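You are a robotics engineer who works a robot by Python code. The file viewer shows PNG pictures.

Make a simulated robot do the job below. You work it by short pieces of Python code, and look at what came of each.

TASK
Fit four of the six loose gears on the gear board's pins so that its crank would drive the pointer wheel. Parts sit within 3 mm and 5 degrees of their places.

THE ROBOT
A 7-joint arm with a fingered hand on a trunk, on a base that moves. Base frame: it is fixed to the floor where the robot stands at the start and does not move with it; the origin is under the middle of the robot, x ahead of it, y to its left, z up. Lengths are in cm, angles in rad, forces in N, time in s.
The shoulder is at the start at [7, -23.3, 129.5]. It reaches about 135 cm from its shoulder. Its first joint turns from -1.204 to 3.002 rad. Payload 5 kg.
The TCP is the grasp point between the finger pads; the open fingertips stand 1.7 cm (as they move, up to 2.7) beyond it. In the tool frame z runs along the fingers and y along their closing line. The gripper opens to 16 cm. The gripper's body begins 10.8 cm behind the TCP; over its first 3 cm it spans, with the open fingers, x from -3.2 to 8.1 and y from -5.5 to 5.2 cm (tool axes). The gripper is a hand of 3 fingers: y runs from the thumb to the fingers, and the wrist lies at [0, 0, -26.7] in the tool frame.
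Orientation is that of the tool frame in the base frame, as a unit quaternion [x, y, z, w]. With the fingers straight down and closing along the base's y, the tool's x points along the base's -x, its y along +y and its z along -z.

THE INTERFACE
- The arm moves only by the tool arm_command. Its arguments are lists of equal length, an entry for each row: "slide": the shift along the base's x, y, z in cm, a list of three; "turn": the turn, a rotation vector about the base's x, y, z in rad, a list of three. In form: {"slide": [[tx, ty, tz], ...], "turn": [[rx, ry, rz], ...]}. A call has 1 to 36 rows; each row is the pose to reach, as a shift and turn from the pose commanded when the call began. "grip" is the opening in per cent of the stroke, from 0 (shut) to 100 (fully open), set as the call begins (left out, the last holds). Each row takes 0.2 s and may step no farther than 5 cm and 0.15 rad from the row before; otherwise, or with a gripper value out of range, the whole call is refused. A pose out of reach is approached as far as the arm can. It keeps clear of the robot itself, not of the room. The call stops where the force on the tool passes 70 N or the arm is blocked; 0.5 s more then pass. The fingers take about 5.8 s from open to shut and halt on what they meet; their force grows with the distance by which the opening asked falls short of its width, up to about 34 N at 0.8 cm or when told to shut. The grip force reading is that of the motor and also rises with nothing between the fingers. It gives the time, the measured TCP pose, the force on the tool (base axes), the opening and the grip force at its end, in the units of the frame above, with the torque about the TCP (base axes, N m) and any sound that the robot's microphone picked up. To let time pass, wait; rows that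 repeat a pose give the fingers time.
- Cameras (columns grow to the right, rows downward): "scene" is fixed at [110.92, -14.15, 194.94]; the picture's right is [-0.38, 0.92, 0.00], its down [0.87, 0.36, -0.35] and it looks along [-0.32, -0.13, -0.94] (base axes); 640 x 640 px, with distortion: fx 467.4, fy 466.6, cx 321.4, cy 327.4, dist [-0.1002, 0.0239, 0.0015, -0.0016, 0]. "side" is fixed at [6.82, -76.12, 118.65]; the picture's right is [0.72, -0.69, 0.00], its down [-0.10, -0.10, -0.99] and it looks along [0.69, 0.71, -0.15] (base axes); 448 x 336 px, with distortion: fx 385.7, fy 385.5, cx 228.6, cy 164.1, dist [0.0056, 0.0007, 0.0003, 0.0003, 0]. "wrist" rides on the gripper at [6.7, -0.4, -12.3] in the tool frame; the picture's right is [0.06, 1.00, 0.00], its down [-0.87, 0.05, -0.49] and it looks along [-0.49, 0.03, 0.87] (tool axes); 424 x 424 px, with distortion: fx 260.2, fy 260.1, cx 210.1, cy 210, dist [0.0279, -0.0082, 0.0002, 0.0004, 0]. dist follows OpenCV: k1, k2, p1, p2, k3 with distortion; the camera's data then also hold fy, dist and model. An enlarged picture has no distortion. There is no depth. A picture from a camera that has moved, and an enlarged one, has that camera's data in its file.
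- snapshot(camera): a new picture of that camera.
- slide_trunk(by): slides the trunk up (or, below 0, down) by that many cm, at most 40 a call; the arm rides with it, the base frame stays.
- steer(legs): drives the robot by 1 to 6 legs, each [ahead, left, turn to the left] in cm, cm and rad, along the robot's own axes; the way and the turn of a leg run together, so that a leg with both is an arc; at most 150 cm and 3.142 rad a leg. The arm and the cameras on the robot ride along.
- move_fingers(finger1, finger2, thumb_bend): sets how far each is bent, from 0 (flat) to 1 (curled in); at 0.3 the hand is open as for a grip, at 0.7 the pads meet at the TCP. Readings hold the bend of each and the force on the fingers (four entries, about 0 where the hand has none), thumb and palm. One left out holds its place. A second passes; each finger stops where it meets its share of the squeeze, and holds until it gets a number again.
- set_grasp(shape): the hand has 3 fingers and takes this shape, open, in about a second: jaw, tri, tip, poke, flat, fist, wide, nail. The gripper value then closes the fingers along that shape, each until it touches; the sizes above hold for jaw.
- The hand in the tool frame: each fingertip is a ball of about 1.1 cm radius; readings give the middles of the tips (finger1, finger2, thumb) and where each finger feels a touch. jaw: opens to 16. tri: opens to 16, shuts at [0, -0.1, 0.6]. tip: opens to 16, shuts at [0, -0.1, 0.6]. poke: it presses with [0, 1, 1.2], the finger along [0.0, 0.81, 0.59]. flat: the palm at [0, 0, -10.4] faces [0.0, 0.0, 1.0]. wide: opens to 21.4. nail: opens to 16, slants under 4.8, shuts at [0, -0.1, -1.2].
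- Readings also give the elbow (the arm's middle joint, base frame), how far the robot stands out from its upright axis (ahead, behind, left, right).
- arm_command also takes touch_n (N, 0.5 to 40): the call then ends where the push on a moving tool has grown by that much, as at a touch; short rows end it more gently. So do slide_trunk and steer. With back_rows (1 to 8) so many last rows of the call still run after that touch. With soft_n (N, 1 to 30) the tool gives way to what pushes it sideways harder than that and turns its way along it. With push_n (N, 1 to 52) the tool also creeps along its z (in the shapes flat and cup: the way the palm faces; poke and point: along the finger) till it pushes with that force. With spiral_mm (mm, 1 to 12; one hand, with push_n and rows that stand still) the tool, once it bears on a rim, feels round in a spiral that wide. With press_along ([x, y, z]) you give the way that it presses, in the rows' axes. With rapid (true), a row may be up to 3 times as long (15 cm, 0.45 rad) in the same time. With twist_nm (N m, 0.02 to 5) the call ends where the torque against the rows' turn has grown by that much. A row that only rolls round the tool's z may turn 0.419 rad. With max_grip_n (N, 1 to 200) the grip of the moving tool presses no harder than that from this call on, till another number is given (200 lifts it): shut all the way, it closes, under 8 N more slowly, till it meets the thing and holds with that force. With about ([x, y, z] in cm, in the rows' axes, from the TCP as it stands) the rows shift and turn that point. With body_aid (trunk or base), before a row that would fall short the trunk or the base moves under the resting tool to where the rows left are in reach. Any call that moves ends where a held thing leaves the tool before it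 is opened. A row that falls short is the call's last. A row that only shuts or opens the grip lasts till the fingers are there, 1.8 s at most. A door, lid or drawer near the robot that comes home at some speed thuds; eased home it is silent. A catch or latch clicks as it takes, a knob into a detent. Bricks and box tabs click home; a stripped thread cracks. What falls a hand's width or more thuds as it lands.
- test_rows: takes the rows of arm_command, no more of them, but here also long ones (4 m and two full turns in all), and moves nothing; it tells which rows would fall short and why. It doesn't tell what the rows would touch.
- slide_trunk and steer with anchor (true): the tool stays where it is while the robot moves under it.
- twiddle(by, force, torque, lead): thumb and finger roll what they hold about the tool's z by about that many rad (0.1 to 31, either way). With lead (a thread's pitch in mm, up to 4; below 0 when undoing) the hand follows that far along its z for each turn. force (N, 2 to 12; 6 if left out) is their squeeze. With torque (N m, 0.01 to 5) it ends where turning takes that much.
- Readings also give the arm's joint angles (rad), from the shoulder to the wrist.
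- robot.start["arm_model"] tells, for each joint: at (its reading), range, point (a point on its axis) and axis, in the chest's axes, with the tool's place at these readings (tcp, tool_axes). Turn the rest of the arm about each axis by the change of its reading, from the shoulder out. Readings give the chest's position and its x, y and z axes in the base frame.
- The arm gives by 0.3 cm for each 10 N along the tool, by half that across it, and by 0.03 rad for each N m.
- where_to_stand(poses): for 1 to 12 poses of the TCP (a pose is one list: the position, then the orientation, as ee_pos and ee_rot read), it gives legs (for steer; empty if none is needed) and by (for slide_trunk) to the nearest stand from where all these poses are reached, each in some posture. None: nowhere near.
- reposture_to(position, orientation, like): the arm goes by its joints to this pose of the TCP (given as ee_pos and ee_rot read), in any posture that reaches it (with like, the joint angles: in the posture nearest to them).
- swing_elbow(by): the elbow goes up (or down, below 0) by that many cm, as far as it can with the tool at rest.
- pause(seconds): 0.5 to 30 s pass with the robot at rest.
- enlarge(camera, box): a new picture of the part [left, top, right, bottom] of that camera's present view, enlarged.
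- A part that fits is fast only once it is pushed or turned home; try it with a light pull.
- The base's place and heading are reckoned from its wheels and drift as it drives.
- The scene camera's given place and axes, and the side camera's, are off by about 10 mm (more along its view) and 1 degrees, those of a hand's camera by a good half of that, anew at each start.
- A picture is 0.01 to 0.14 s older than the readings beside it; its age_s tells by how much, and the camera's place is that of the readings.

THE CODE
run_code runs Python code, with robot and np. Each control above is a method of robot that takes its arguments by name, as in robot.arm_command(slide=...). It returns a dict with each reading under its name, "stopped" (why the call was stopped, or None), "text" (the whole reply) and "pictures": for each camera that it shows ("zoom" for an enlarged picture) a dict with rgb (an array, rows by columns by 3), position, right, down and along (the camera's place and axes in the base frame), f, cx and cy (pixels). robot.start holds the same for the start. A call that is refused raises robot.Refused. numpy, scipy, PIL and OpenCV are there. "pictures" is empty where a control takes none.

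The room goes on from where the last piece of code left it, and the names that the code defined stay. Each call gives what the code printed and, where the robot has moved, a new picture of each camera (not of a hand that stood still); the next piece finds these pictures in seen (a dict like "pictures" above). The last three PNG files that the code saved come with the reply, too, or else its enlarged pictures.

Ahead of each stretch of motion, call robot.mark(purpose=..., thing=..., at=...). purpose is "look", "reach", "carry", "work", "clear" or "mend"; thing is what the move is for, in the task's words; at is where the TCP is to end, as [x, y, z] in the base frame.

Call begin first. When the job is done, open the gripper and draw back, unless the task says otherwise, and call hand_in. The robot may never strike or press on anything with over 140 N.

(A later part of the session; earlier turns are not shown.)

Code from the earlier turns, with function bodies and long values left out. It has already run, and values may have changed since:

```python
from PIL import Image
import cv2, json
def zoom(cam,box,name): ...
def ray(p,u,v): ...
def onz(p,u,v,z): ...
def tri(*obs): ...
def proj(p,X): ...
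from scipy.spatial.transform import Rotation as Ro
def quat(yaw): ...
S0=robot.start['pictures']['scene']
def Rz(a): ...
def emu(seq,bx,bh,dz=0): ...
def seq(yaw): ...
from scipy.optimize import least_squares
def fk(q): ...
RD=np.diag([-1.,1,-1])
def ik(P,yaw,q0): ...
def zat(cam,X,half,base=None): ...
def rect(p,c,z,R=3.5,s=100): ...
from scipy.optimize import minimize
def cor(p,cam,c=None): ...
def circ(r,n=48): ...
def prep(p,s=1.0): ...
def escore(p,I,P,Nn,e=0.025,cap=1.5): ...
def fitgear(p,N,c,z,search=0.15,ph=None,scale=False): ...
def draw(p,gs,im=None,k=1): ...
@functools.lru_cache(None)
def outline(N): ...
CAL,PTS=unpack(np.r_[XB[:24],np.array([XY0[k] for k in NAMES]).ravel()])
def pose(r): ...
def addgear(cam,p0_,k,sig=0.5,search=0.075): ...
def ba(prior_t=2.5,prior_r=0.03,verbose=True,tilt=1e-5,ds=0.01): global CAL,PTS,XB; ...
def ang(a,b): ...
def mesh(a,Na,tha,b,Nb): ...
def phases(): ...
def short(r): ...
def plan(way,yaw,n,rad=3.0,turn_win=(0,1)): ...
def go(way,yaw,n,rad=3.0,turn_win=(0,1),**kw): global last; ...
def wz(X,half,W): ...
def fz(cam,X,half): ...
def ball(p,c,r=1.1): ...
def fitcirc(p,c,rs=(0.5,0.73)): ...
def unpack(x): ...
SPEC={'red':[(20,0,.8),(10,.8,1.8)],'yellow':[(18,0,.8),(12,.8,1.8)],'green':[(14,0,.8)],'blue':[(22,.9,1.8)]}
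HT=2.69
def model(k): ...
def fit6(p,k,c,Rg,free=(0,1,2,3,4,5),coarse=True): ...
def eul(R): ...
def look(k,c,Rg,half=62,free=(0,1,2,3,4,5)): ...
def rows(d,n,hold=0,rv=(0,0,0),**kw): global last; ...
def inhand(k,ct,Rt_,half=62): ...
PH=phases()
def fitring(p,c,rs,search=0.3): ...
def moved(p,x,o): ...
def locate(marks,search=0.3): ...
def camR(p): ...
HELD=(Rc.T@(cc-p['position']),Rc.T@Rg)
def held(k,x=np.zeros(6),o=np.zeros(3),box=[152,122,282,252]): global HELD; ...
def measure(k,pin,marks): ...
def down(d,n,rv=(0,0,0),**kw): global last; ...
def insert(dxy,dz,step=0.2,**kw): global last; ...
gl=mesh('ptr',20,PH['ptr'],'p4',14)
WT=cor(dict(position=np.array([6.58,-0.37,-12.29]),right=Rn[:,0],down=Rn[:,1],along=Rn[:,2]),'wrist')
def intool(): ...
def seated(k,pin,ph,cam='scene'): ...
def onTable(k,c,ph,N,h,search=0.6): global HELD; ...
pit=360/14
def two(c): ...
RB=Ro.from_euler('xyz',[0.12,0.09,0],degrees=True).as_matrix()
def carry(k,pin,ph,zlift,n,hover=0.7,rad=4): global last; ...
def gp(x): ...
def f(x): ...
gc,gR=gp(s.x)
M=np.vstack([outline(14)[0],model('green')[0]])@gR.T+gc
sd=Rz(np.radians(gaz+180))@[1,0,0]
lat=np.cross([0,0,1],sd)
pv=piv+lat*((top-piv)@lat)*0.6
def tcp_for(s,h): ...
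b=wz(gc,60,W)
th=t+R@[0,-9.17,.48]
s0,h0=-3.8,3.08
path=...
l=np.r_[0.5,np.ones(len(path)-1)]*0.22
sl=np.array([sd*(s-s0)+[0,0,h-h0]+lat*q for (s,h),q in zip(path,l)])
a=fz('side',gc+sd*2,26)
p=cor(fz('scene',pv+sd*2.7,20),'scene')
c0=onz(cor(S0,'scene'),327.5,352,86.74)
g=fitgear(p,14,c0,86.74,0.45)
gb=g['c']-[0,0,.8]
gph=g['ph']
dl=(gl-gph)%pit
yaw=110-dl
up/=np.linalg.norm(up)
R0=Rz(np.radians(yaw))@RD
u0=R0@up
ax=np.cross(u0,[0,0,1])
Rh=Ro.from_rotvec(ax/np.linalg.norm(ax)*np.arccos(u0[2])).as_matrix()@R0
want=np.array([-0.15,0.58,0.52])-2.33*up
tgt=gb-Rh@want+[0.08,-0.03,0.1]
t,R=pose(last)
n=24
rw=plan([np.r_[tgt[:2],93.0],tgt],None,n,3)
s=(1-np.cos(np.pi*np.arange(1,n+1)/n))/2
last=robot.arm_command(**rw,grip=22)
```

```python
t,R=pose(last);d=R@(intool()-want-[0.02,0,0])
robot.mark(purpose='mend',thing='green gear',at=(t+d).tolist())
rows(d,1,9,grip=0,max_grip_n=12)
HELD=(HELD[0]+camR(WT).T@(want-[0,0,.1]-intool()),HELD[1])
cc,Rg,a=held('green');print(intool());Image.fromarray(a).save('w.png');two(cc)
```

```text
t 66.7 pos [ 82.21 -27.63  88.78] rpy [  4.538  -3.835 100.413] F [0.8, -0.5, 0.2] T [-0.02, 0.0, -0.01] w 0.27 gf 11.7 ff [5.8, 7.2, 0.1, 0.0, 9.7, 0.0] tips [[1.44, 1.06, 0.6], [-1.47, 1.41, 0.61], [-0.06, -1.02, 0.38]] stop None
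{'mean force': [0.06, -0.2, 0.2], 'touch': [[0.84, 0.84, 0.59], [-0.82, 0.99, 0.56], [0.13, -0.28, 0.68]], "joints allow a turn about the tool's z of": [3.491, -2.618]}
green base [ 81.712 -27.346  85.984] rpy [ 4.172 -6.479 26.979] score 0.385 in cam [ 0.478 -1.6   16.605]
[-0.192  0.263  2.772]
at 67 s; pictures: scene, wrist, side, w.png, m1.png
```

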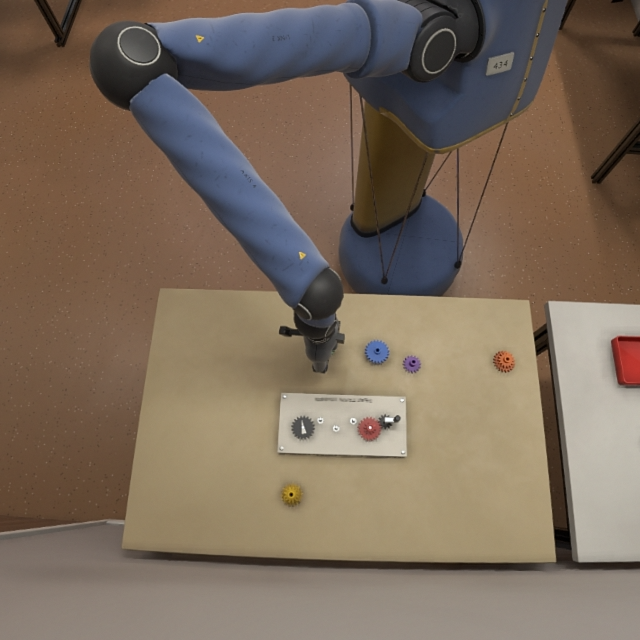

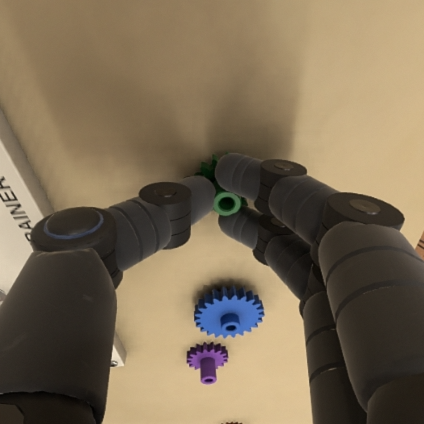

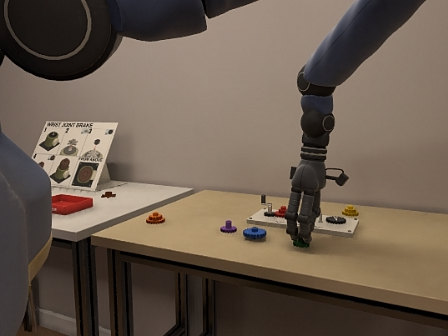

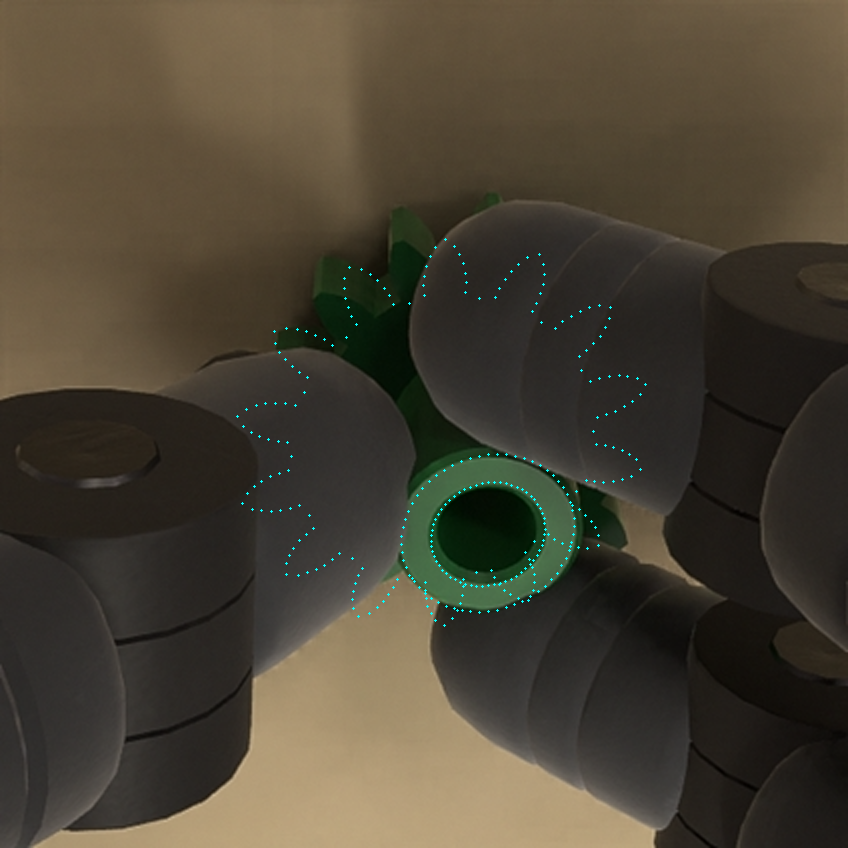

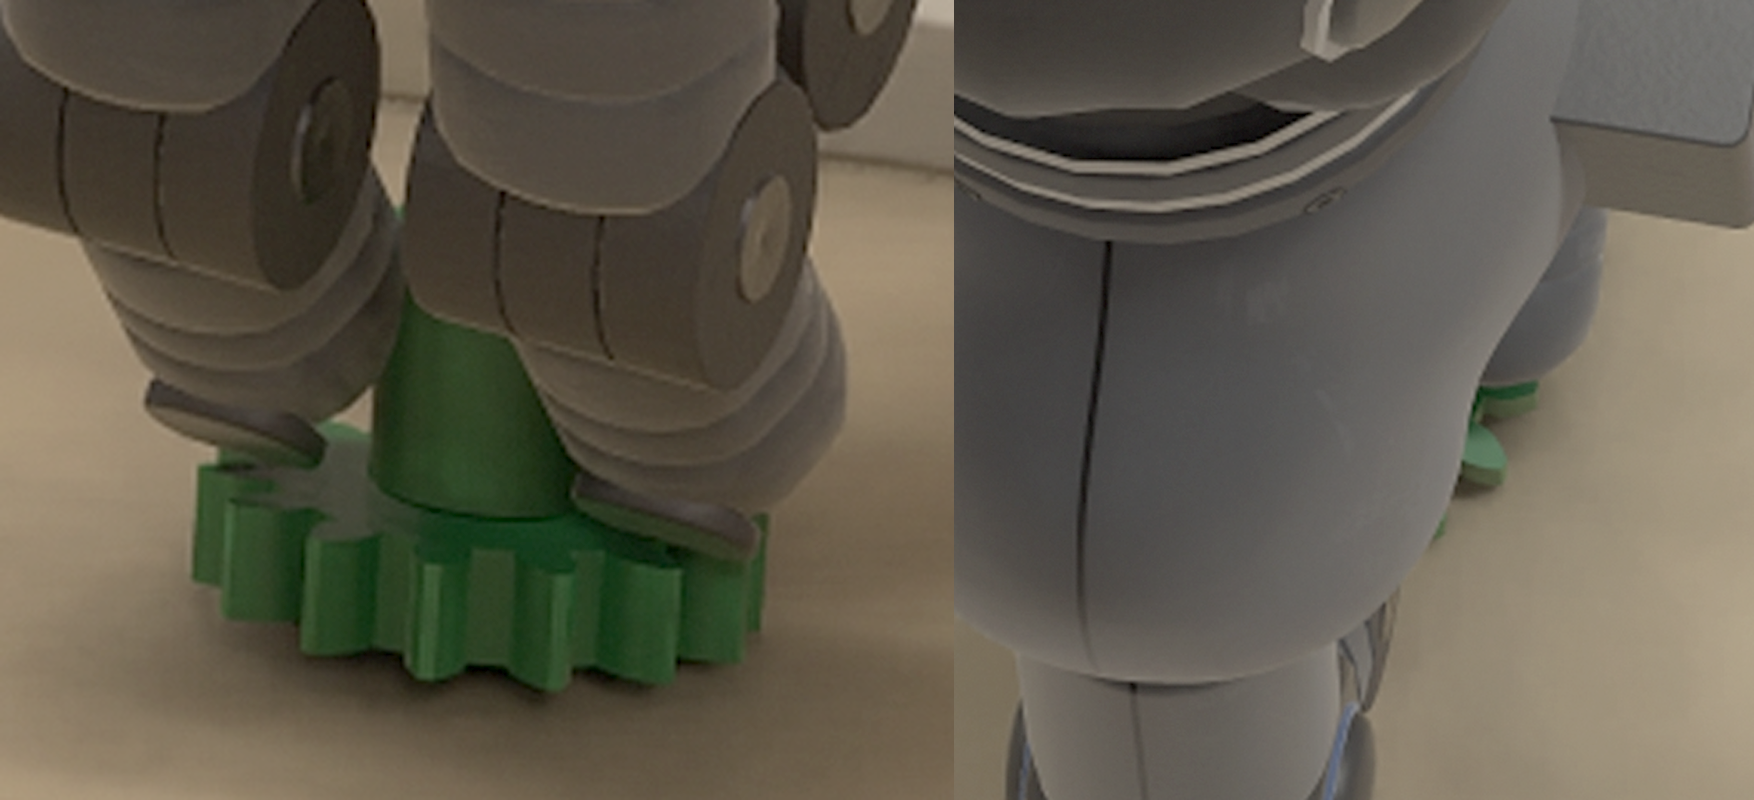

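```python
BOX=[152,122,282,252]
pw=cor(robot.enlarge(camera='wrist',box=BOX)['pictures']['zoom'],'wrist');ps=cor(fz('side',cc+[0,0,1.5],20),'side')
wo=[(0,0,400,207),(0,.8,396,237),(1,0,323,258),(1,.8,318,293),(-1,0,493,193)]
so=[(0,.8,203,466),(0,0,196,582),(1,.8,233,505),(1,0,227,619),(2,.8,315,541),(2,0,308,654),(3,.8,430,564),(3,0,424,680),(4,.8,560,573),(4,0,555,689),(5,.8,672,568),(5,0,668,683),(6,0,741,661)]
def tip(i,z): return np.array([1.975*np.cos(i*2*np.pi/14),1.975*np.sin(i*2*np.pi/14),z])
hc,_r=fitcirc(pw,onz(pw,488/2,533/2,gb[2]+.1+HT));hu=proj(pw,hc)[0];print(hu*2,_r)
def f(x,i0,j0):
    R=Ro.from_euler('xyz',x[3:6]).as_matrix();c=x[:3]
    r=[proj(pw,c+R@tip(i+i0,z))[0]-[u/2-.25,v/2-.25] for i,z,u,v in wo]+[2*(proj(pw,c+R@[0,0,HT])[0]-hu)]
    r+=[2*(proj(ps,c+x[6:]+R@tip(i+j0,z))[0]-[70+u/3.077-.34,40+v/3.077-.34]) for i,z,u,v in so]
    return np.r_[np.concatenate(r),x[6:]/0.2]
s=min((least_squares(f,np.r_[gb,0,0,np.radians(25.4),0,0,0],args=(10,j)) for j in(3,4,5)),key=lambda s:s.cost)
cc=s.x[:3];Rg=Ro.from_euler('xyz',s.x[3:6]).as_matrix();print(s.cost,cc,eul(Rg),s.x[6:])
Rc=camR(pw);HELD=(Rc.T@(cc-pw['position']),Rc.T@Rg);print(intool())
MG=np.vstack([outline(14)[0],model('green')[0]])
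Image.fromarray(np.hstack([draw(pw,[MG@Rg.T+cc],k=2)[:666],draw(ps,[MG[::2]@Rg.T+cc+s.x[6:]],k=2)])).save('n3.png')
REF=pw['rgb']
```

```text
[485.773 535.279] [0.487 0.751]
20.58785423252131 [ 81.361 -27.673  85.967] [ 2.607  3.05  48.194] [ 0.233  0.283 -0.098]
[0.066 0.666 2.804]
at 67 s; pictures: n3.png
```

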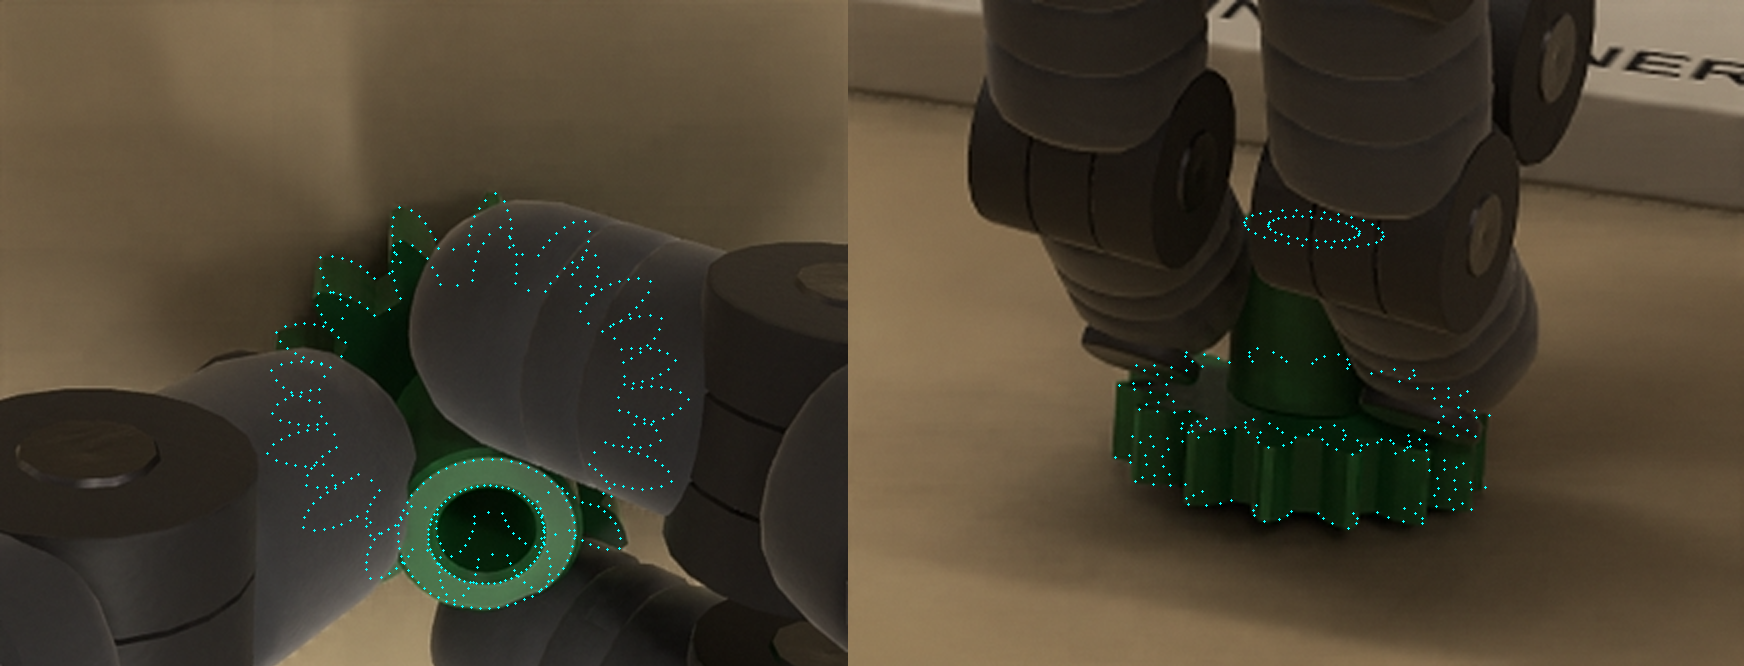

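```python
from scipy.ndimage import binary_dilation, binary_opening
def solid(k,Q):
    r=np.hypot(Q[...,0],Q[...,1]);a=np.arctan2(Q[...,1],Q[...,0]);z=Q[...,2]
    ins=(r<.78)&(r>.5)&(z>.01)&(z<HT-.04)
    for N,z0,z1 in SPEC[k]:
        rp=N/8;da=np.abs((a+np.pi/N)%(2*np.pi/N)-np.pi/N)*r
        hw=np.interp(r-rp+.025,[-.29,-.15,0,.12,.25],[.19,.195,.175,.125,.045])-.02
        ins|=(z>z0+.01)&(z<z1-.01)&((r<rp-.33)|((r<rp+.21)&(da<hw)))
    return ins
def edges(k,p,c,R):
    P=[];Tn=[];o=R.T@(p['position']-c);ez=np.array([0,0,1.])
    for N,z0,z1 in SPEC[k]:
        q,n=outline(N)
        for z in(z0,z1): P.append(q+[0,0,z]);Tn.append(np.cross(ez,n))
        for i in range(N):
            for s_ in(1,-1):
                for z in np.linspace(z0+.15,z1-.15,4): P.append([Rz(2*np.pi*i/N)@[N/8+.228,s_*.05,z]]);Tn.append([ez])
    for r_ in(.488,.741): q,n=circ(r_,60);P.append(q+[0,0,HT]);Tn.append(np.cross(ez,n))
    l=np.cross(ez,o);l/=np.linalg.norm(l)
    for s_ in(1,-1):
        for z in np.arange(SPEC[k][-1][2]+.1,HT-.1,.08): P.append([s_*.79*l+[0,0,z]]);Tn.append([ez])
    P=np.vstack(P);Tn=np.vstack(Tn);D=o-P;D/=np.linalg.norm(D,axis=1)[:,None]
    vis=~solid(k,P[:,None]+D[:,None]*np.arange(.04,6,.04)[None,:,None]).any(1)
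    Nn=np.cross(Tn,D);nn=np.linalg.norm(Nn,axis=1);Nn/=nn[:,None]
    im=cv2.GaussianBlur(p['rgb'],(0,0),1.2).astype(float);sat=(im.max(2)-im.min(2))/(im.max(2)+3)
    gi={'green':im[...,1]>1.12*im[...,0]+2,'blue':im[...,2]>1.3*im[...,0]+3,'yellow':sat>.62,'red':im[...,0]>1.5*im[...,1]}[k]
    grey=binary_opening((sat<.3)&~gi,iterations=2)
    ok=binary_dilation(gi,iterations=4)&~binary_dilation(grey,iterations=2)
    uv=np.clip(proj(p,P@R.T+c).round().astype(int),0,[im.shape[1]-1,im.shape[0]-1])
    vis&=ok[uv[:,1],uv[:,0]]
    return P[vis],Nn[vis]
def joint(k,pw,ps,c,R,so=np.zeros(2)):
    so=np.array(so,float)
    def off(s): return s[0]*ps['right']+s[1]*ps['down']
    E=edges(k,ps,c+off(so),R);I=prep(ps,1.2);g=np.arange(-.3,.31,.03)
    so=so+np.array(max((escore(ps,I,E[0]@R.T+c+off(so+[a,b]),E[1]@R.T,.04,1.),(a,b)) for a in g for b in g)[1])
    for e,st in [(0.04,0.04),(0.025,0.03),(0.016,0.02),(0.016,0.01)]:
        Ew=edges(k,pw,c,R);Es=edges(k,ps,c+off(so),R);Iw=prep(pw,max(.8,e*32));Is=prep(ps,max(.8,e*22))
        def f(x):
            R2=cv2.Rodrigues(x[3:6]/2)[0]@R;c2=c+x[:3]+(R-R2)@[0,0,1.3]
            return -escore(pw,Iw,Ew[0]@R2.T+c2,Ew[1]@R2.T,e,1.)-0.7*escore(ps,Is,Es[0]@R2.T+c+off(so+x[6:]),Es[1]@R2.T,e*1.4,1.)
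        x=np.zeros(8);s=minimize(f,x,method='Nelder-Mead',options=dict(initial_simplex=np.vstack([x,st*np.eye(8)]),xatol=5e-4,fatol=1e-5,maxfev=1500));x=s.x
        R2=cv2.Rodrigues(x[3:6]/2)[0]@R;c=c+x[:3]+(R-R2)@[0,0,1.3];d=x[:3]+(R-R2)@[0,0,1.3];R=R2;so=so+x[6:]-[d@ps['right'],d@ps['down']]
    print(k,'base',c,'up',np.degrees(R[:2,2]),'yaw',eul(R)[2],'side offset',so,'score',-s.fun,len(Ew[0]),len(Es[0]))
    im=np.hstack([draw(pw,[Ew[0]@R.T+c],k=2),draw(ps,[Es[0]@R.T+c+off(so)],k=2.55)[:848]])
    return c,R,so,im
c1,R1_,so_,im=joint('green',pw,ps,cc,Rg);Image.fromarray(im).save('n3.png')
c2,R2_,so_,im=joint('green',pw,ps,cc+[0.04,0,0],Ro.from_rotvec([0.01,-0.02,0]).as_matrix()@Rg)
```

```text
green base [ 81.371 -27.728  86.112] up [ 4.404 -0.234] yaw 49.00515523489588 side offset [-0.195  0.089] score 1.4424168485540876 189 238
green base [ 81.371 -27.727  86.111] up [ 4.407 -0.246] yaw 49.00711641533326 side offset [-0.195  0.088] score 1.4424321572800567 189 238
at 67 s; pictures: n3.png
```

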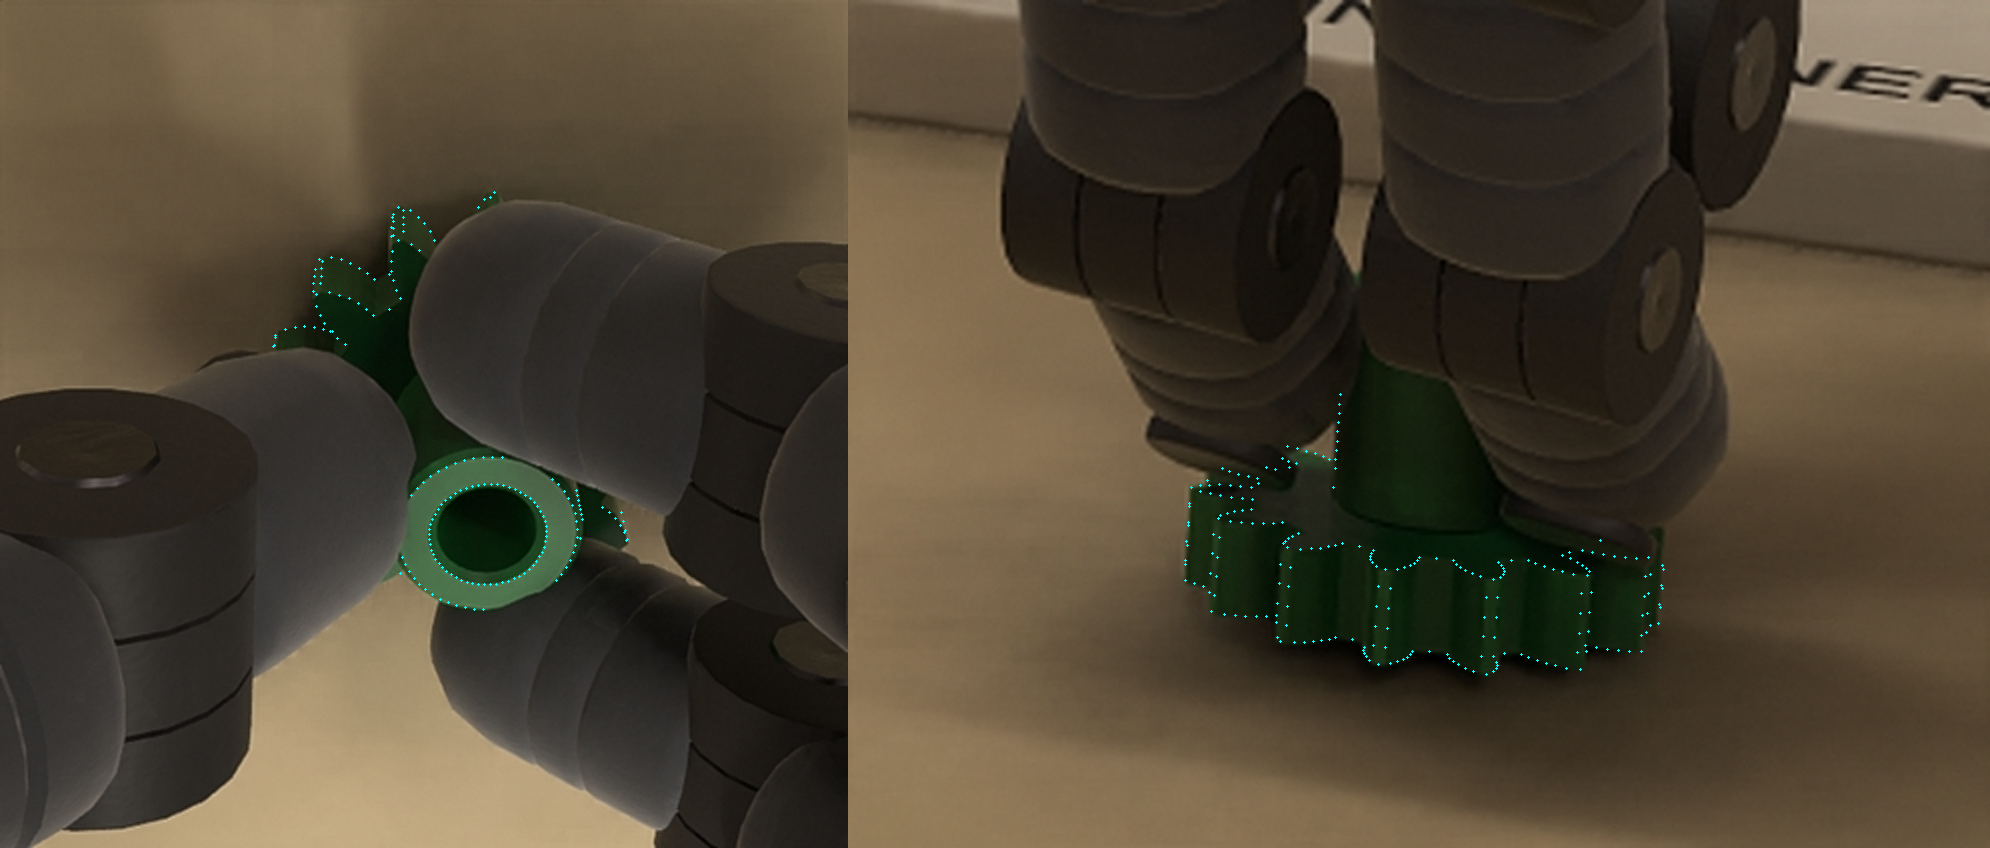

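```python
cc,Rg=c1,R1_;Rc=camR(pw);HELD=(Rc.T@(cc-pw['position']),Rc.T@Rg);print(intool())
carry('green','p4',gl+2*pit,94.3,18,hover=0.8,rad=3)
pw2=robot.enlarge(camera='wrist',box=BOX)['pictures']['zoom']
Image.fromarray(np.hstack([REF,pw2['rgb']])).save('n4.png')
```

```text
[0.112 0.678 2.655]
[ 0.328 -4.34  11.26 ] [ 98.354 -22.711  93.206]
t 71.0 pos [ 98.3  -22.74  93.17] rpy [  0.365  -2.795 112.007] F [0.0, 0.2, 0.1] T [0.01, -0.05, 0.03] w 0.19 gf 11.9 ff [5.9, 8.2, 0.0, 0.0, 10.6, 0.1] tips [[1.5, 0.88, 0.47], [-1.47, 1.41, 0.61], [0.02, -0.97, 0.46]] stop None
{'touch': [[0.68, 0.82, 0.54], [-0.73, 0.98, 0.55], [0.14, -0.34, 0.67]], "joints allow a turn about the tool's z of": [3.84, -2.618]}
at 71 s; pictures: scene, wrist, side, n4.png
```

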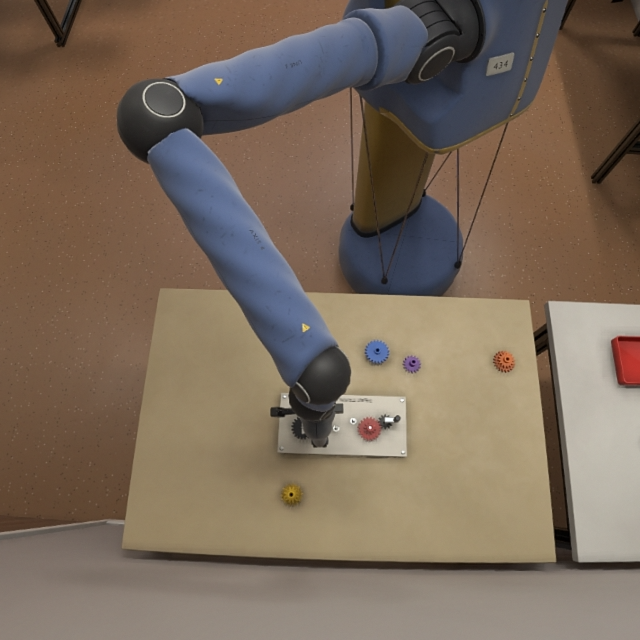

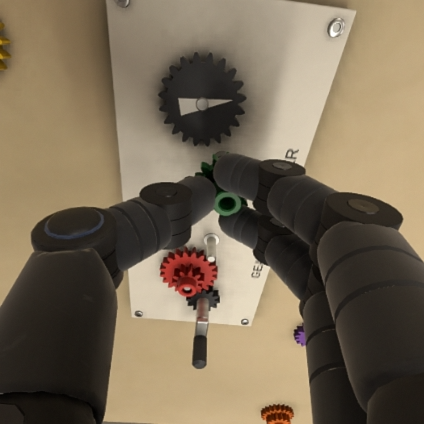

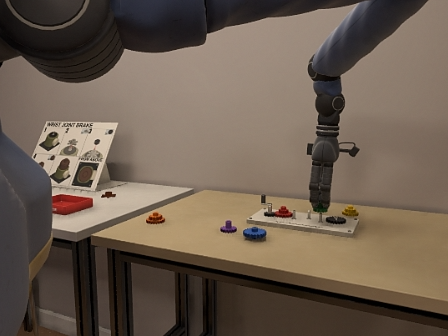

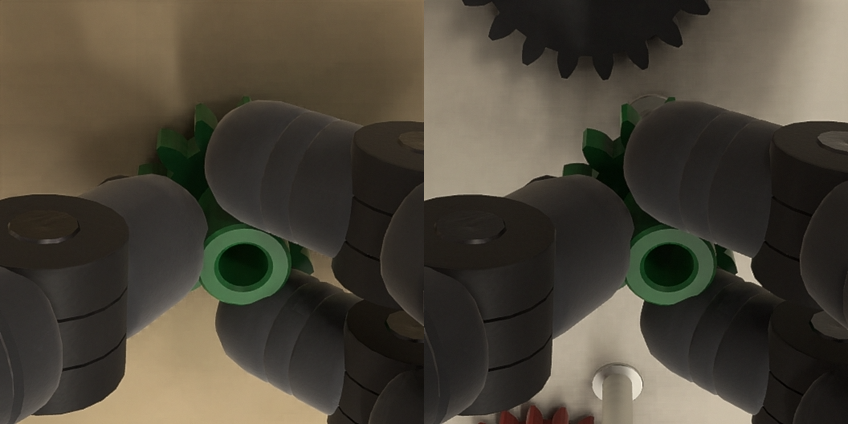

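```python
def measure2(k,pin,marks):
    global HELD
    x,o=locate(marks)
    pw=moved(cor(robot.enlarge(camera='wrist',box=BOX)['pictures']['zoom'],'wrist'),x,o);Rc=camR(pw)
    c=pw['position']+Rc@HELD[0];ps=cor(fz('side',c+[0,0,.5],22),'side')
    c,R,so,im=joint(k,pw,ps,c,Rc@HELD[1]);HELD=(Rc.T@(c-pw['position']),Rc.T@R)
    print('to pin top',PTS[pin]-c,'in tool',intool());Image.fromarray(im).save('w.png')
    return c,R
cc,Rg=measure2('green','p4',['ptr','s4','s1','s2','w2','redL'])
p=cor(wz(PTS['ptr'],60,seen['wrist']),'wrist');print(fitgear(p,20,PTS['ptr'],PTS['ptr'][2],0.3,ph=PH['ptr']),PH['ptr'],gl+2*pit)
```

```text
cam shift [-0.134 -0.04   0.091] [-0.041  0.073 -0.284] res {'ptr': [-1.4, -0.1], 's4': [1.2, 0.8], 's1': [0.3, 0.2], 's2': [0.2, 1.4], 'w2': [-0.3, -0.6], 'redL': [0.1, -0.6]}
green base [ 97.428 -22.948  90.485] up [0.837 0.162] yaw 60.9401002323805 side offset [-0.023  0.074] score 1.51813293765682 121 304
to pin top [ 0.197 -0.079 -0.733] in tool [0.076 0.732 2.716]
{'c': array([100.704, -26.061,  88.155]), 'ph': 14.51046826649273, 'N': 20, 'sc': 0.805, 's': 1} 14.35 60.1931270562942
at 71 s; pictures: m1.png, w.png
```

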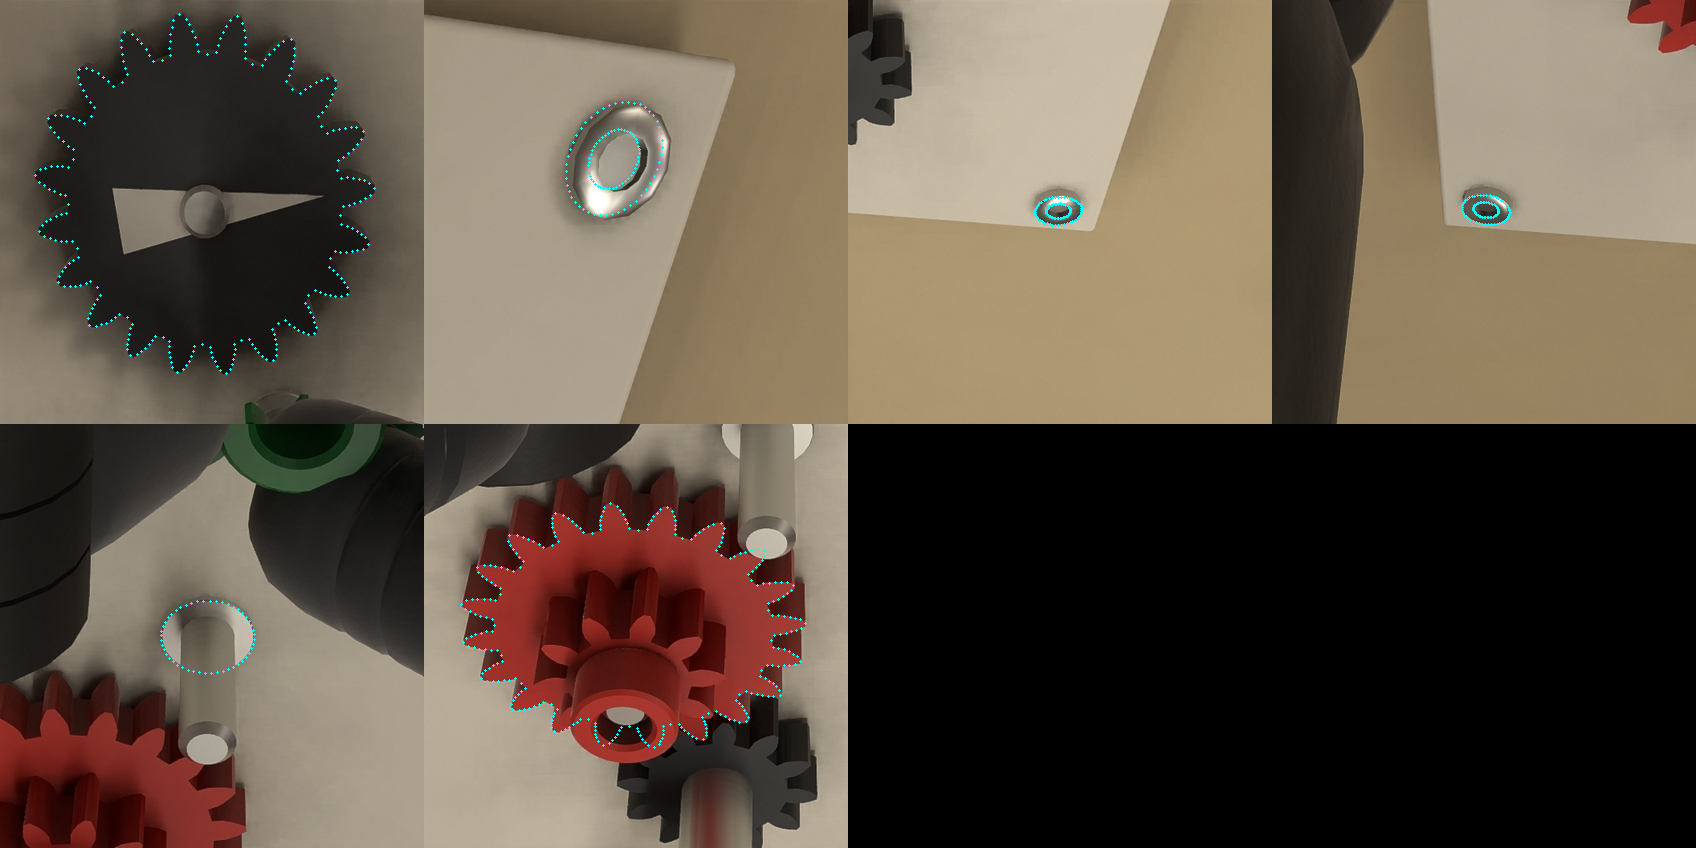

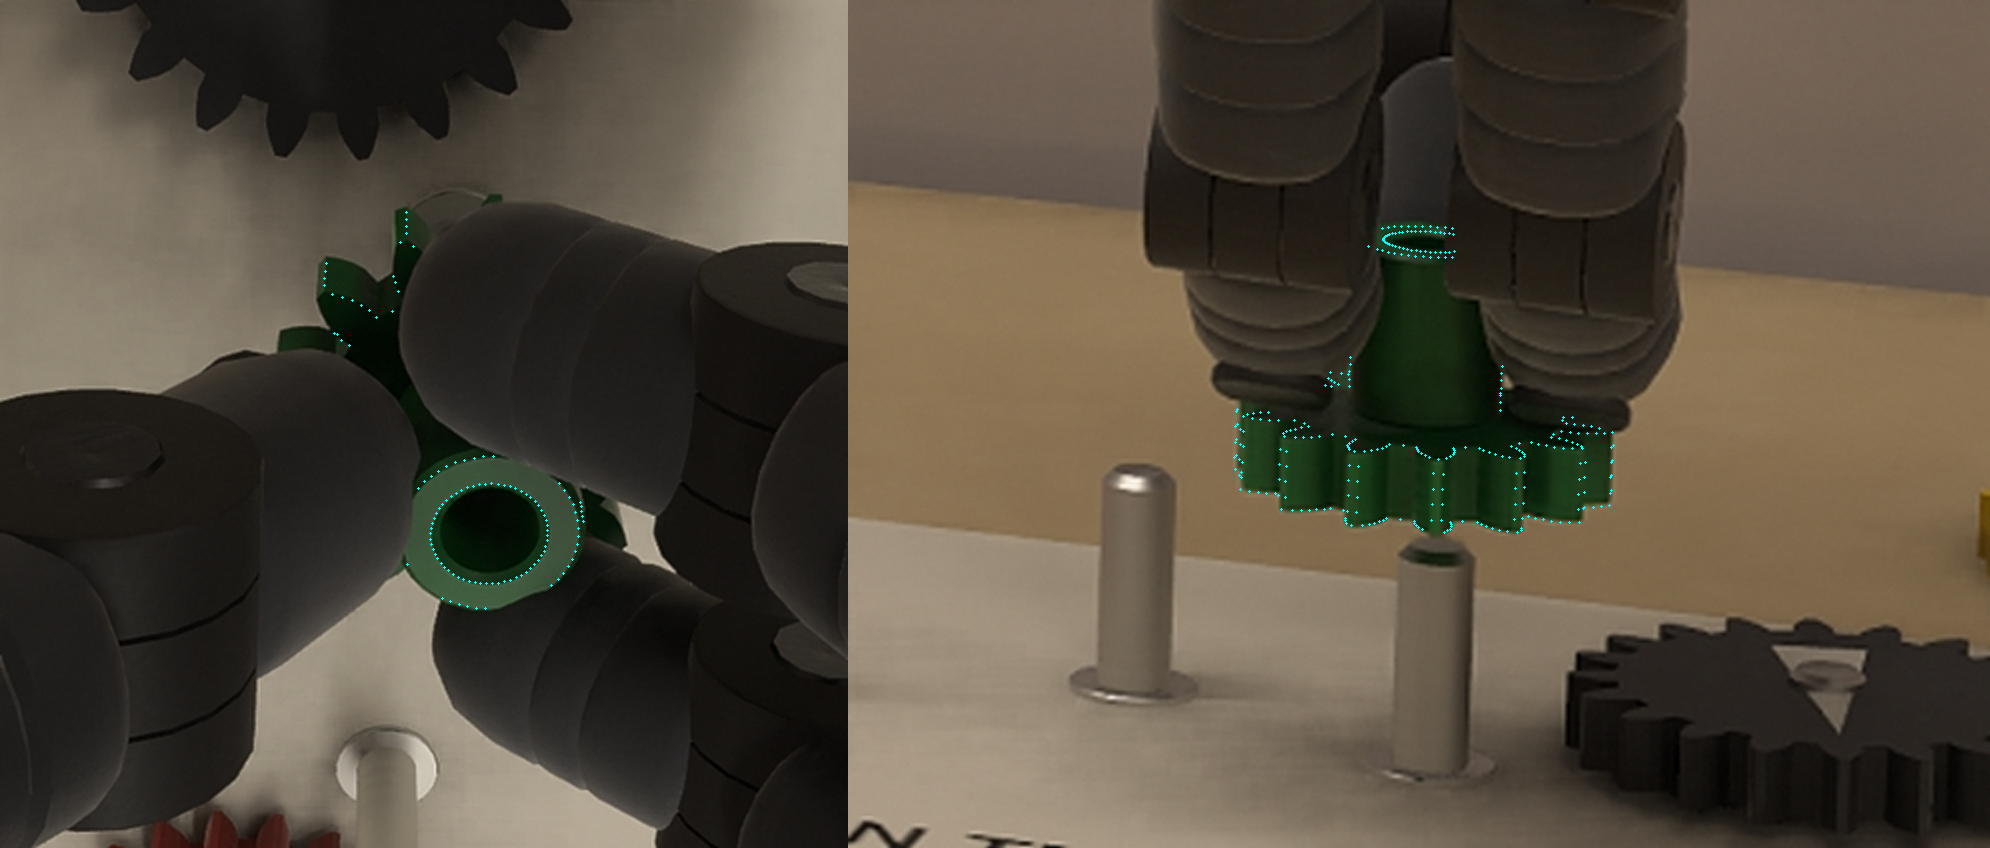

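```python
def trim(pin,ph,gap):
    t,R=pose(last);dR=RB@Rz(np.radians(ph))@Rg.T;rv=Ro.from_matrix(dR).as_rotvec()
    d=PTS[pin]+[0,0,gap]-cc-np.cross(rv,R@intool());print(d,np.degrees(rv));return d,rv
d,rv=trim('p4',gl+2*pit-0.2,0.22)
down(d,3,rv)
cc,Rg=measure2('green','p4',['ptr','p2','s1','s2','w2','redL'])
```

```text
[ 0.165 -0.104 -0.502] [ 0.275 -0.748 -0.945]
t 71.9 pos [ 98.55 -22.88  92.71] rpy [ -0.35   -2.739 111.293] F [-0.1, -0.1, -1.0] T [0.02, 0.02, -0.02] w 0.19 gf 12.6 ff [5.9, 8.2, 0.0, 0.0, 10.7, 0.0] tips [[1.5, 0.88, 0.47], [-1.47, 1.41, 0.61], [0.02, -0.97, 0.46]] stop None
{'touch': [[0.72, 0.79, 0.62], [-0.83, 0.95, 0.6], [0.1, -0.31, 0.76]], "joints allow a turn about the tool's z of": [3.84, -2.618]}
cam shift [-0.24  -0.016  0.084] [ 0.106  0.011 -0.121] res {'ptr': [0.0, 0.1], 'p2': [0.0, 0.3], 's1': [-0.1, 0.2], 's2': [-0.1, 0.5], 'w2': [0.2, -0.2], 'redL': [-0.1, -0.6]}
green base [ 97.684 -23.135  89.989] up [-0.591 -0.427] yaw 59.10620967548069 side offset [-0.034  0.064] score 1.5173417769523452 120 280
to pin top [-0.06   0.108 -0.237] in tool [0.093 0.69  2.676]
at 72 s; pictures: scene, wrist, side, m1.png, w.png
```

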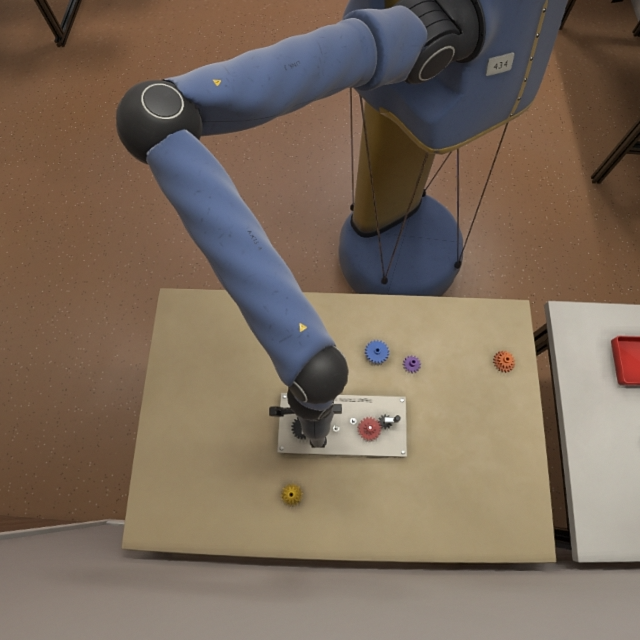

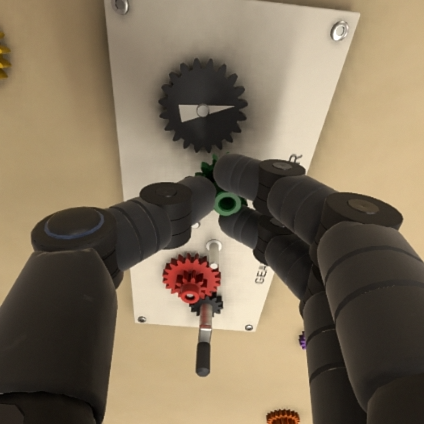

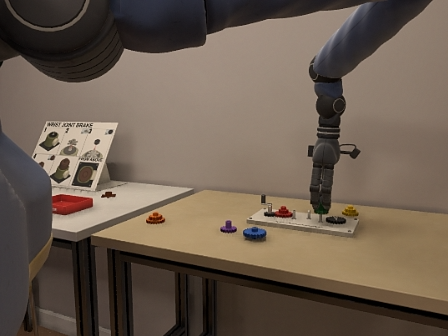

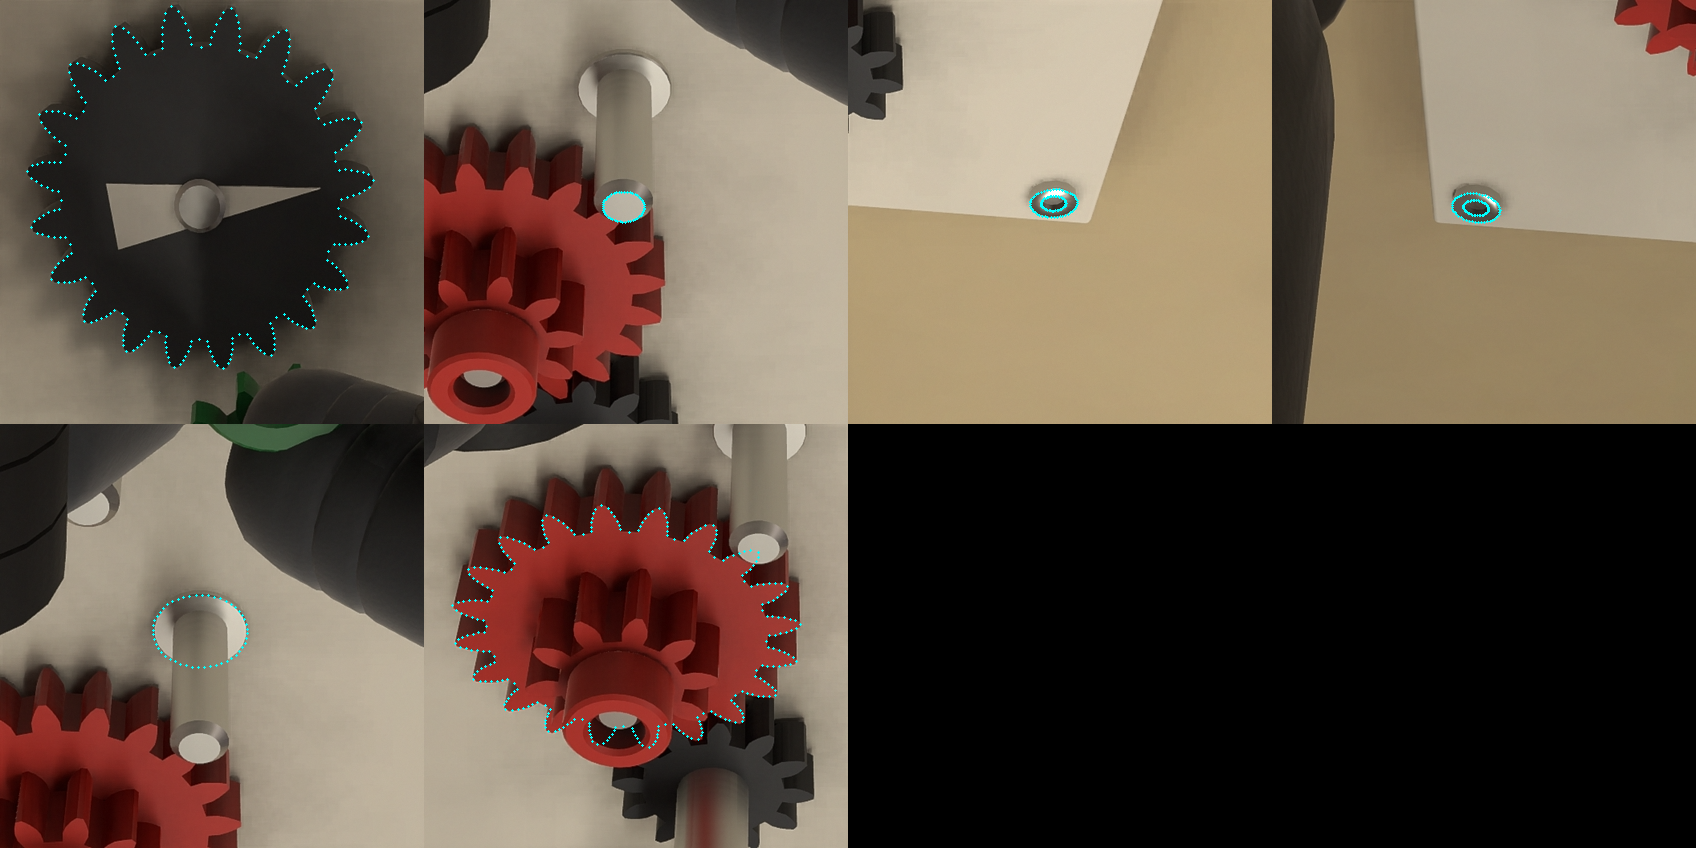

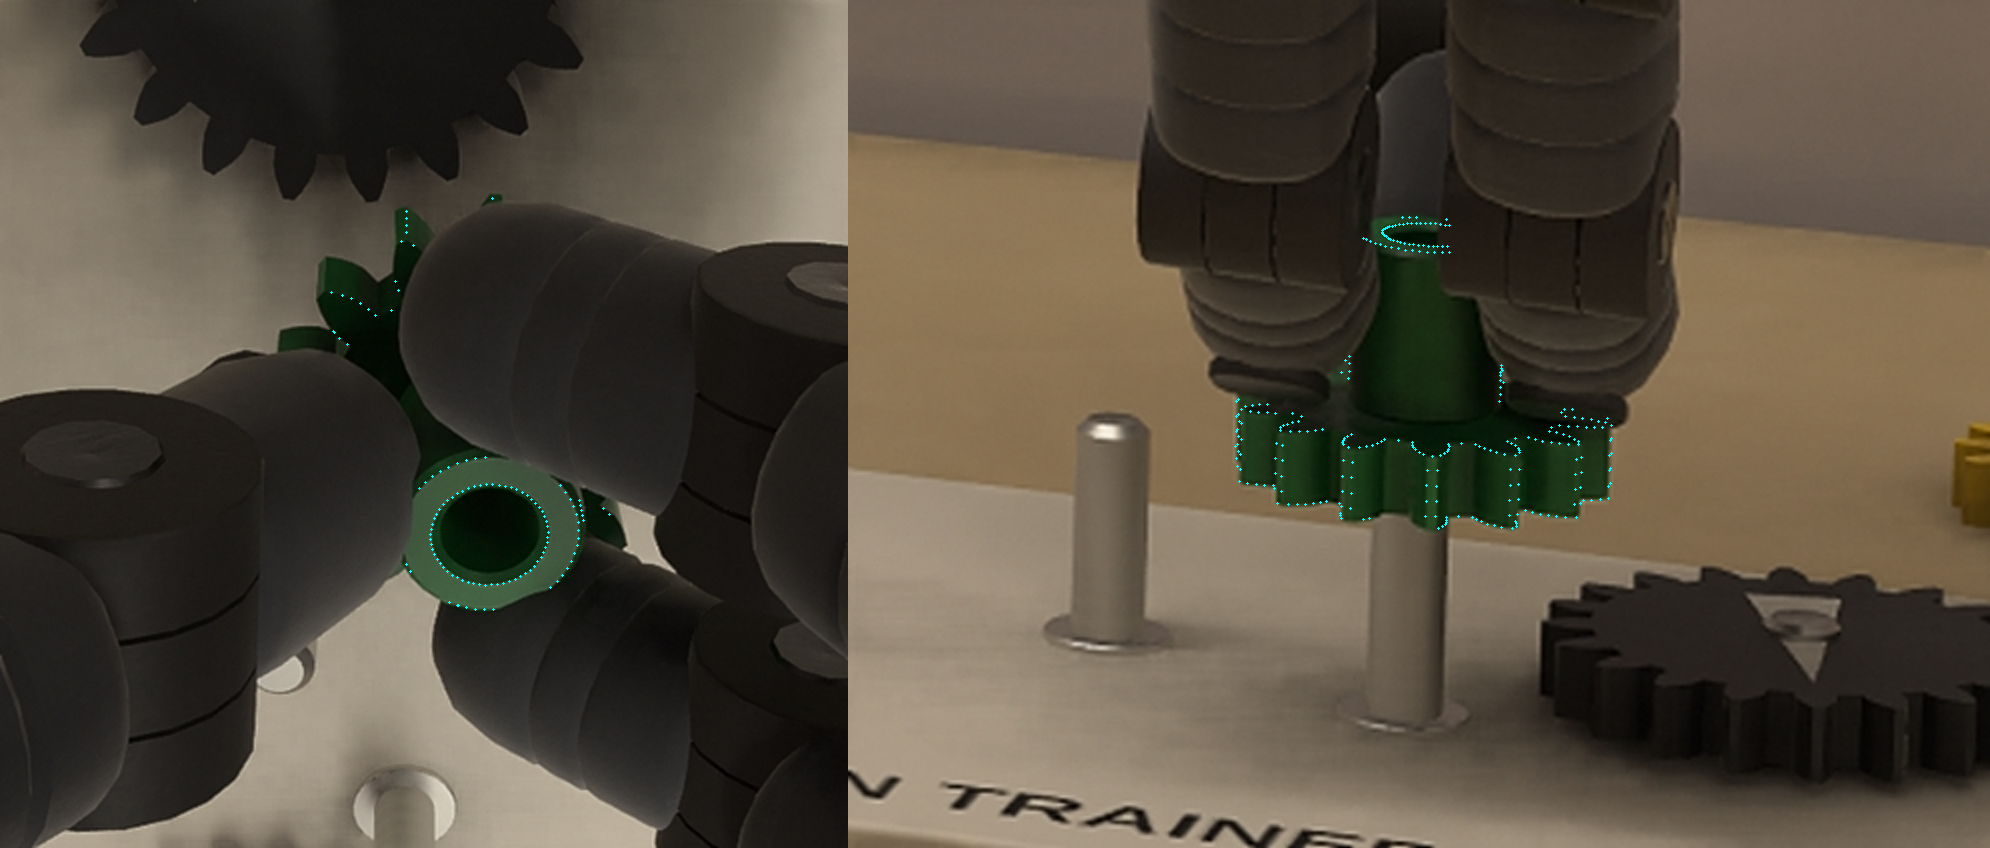

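```python
insert([-0.04,0.09],cc[2]-PTS['w4'][2]+0.1,touch_n=4)
cc,Rg=measure2('green','p4',['ptr','p2','s1','s2','w2','redL'])
```

```text
t 75.3 pos [ 98.47 -22.81  90.05] rpy [ -0.381  -2.895 111.358] F [2.5, 0.3, 1.3] T [0.03, 0.01, 0.0] w 0.17 gf 12.4 ff [5.9, 8.6, 0.0, 0.0, 11.7, 0.0] tips [[1.45, 0.78, 0.43], [-1.47, 1.41, 0.61], [0.02, -0.97, 0.46]] stop None
{'touch': [[0.63, 0.78, 0.65], [-0.83, 1.04, 0.55], [0.08, -0.29, 0.59]], "joints allow a turn about the tool's z of": [3.84, -2.793]}
cam shift [-0.238 -0.087 -0.029] [ 0.117 -0.054 -0.185] res {'ptr': [-0.1, 0.2], 'p2': [-0.1, 0.5], 's1': [-0.2, 0.1], 's2': [-0.3, 0.8], 'w2': [0.8, -0.7], 'redL': [-0.3, -0.6]}
green base [ 97.621 -23.1    87.423] up [-0.015 -0.107] yaw 59.526570245160116 side offset [-0.093  0.068] score 1.436778655424858 109 218
to pin top [0.003 0.072 2.329] in tool [0.117 0.717 2.641]
at 75 s; pictures: scene, wrist, side, m1.png, w.png
```

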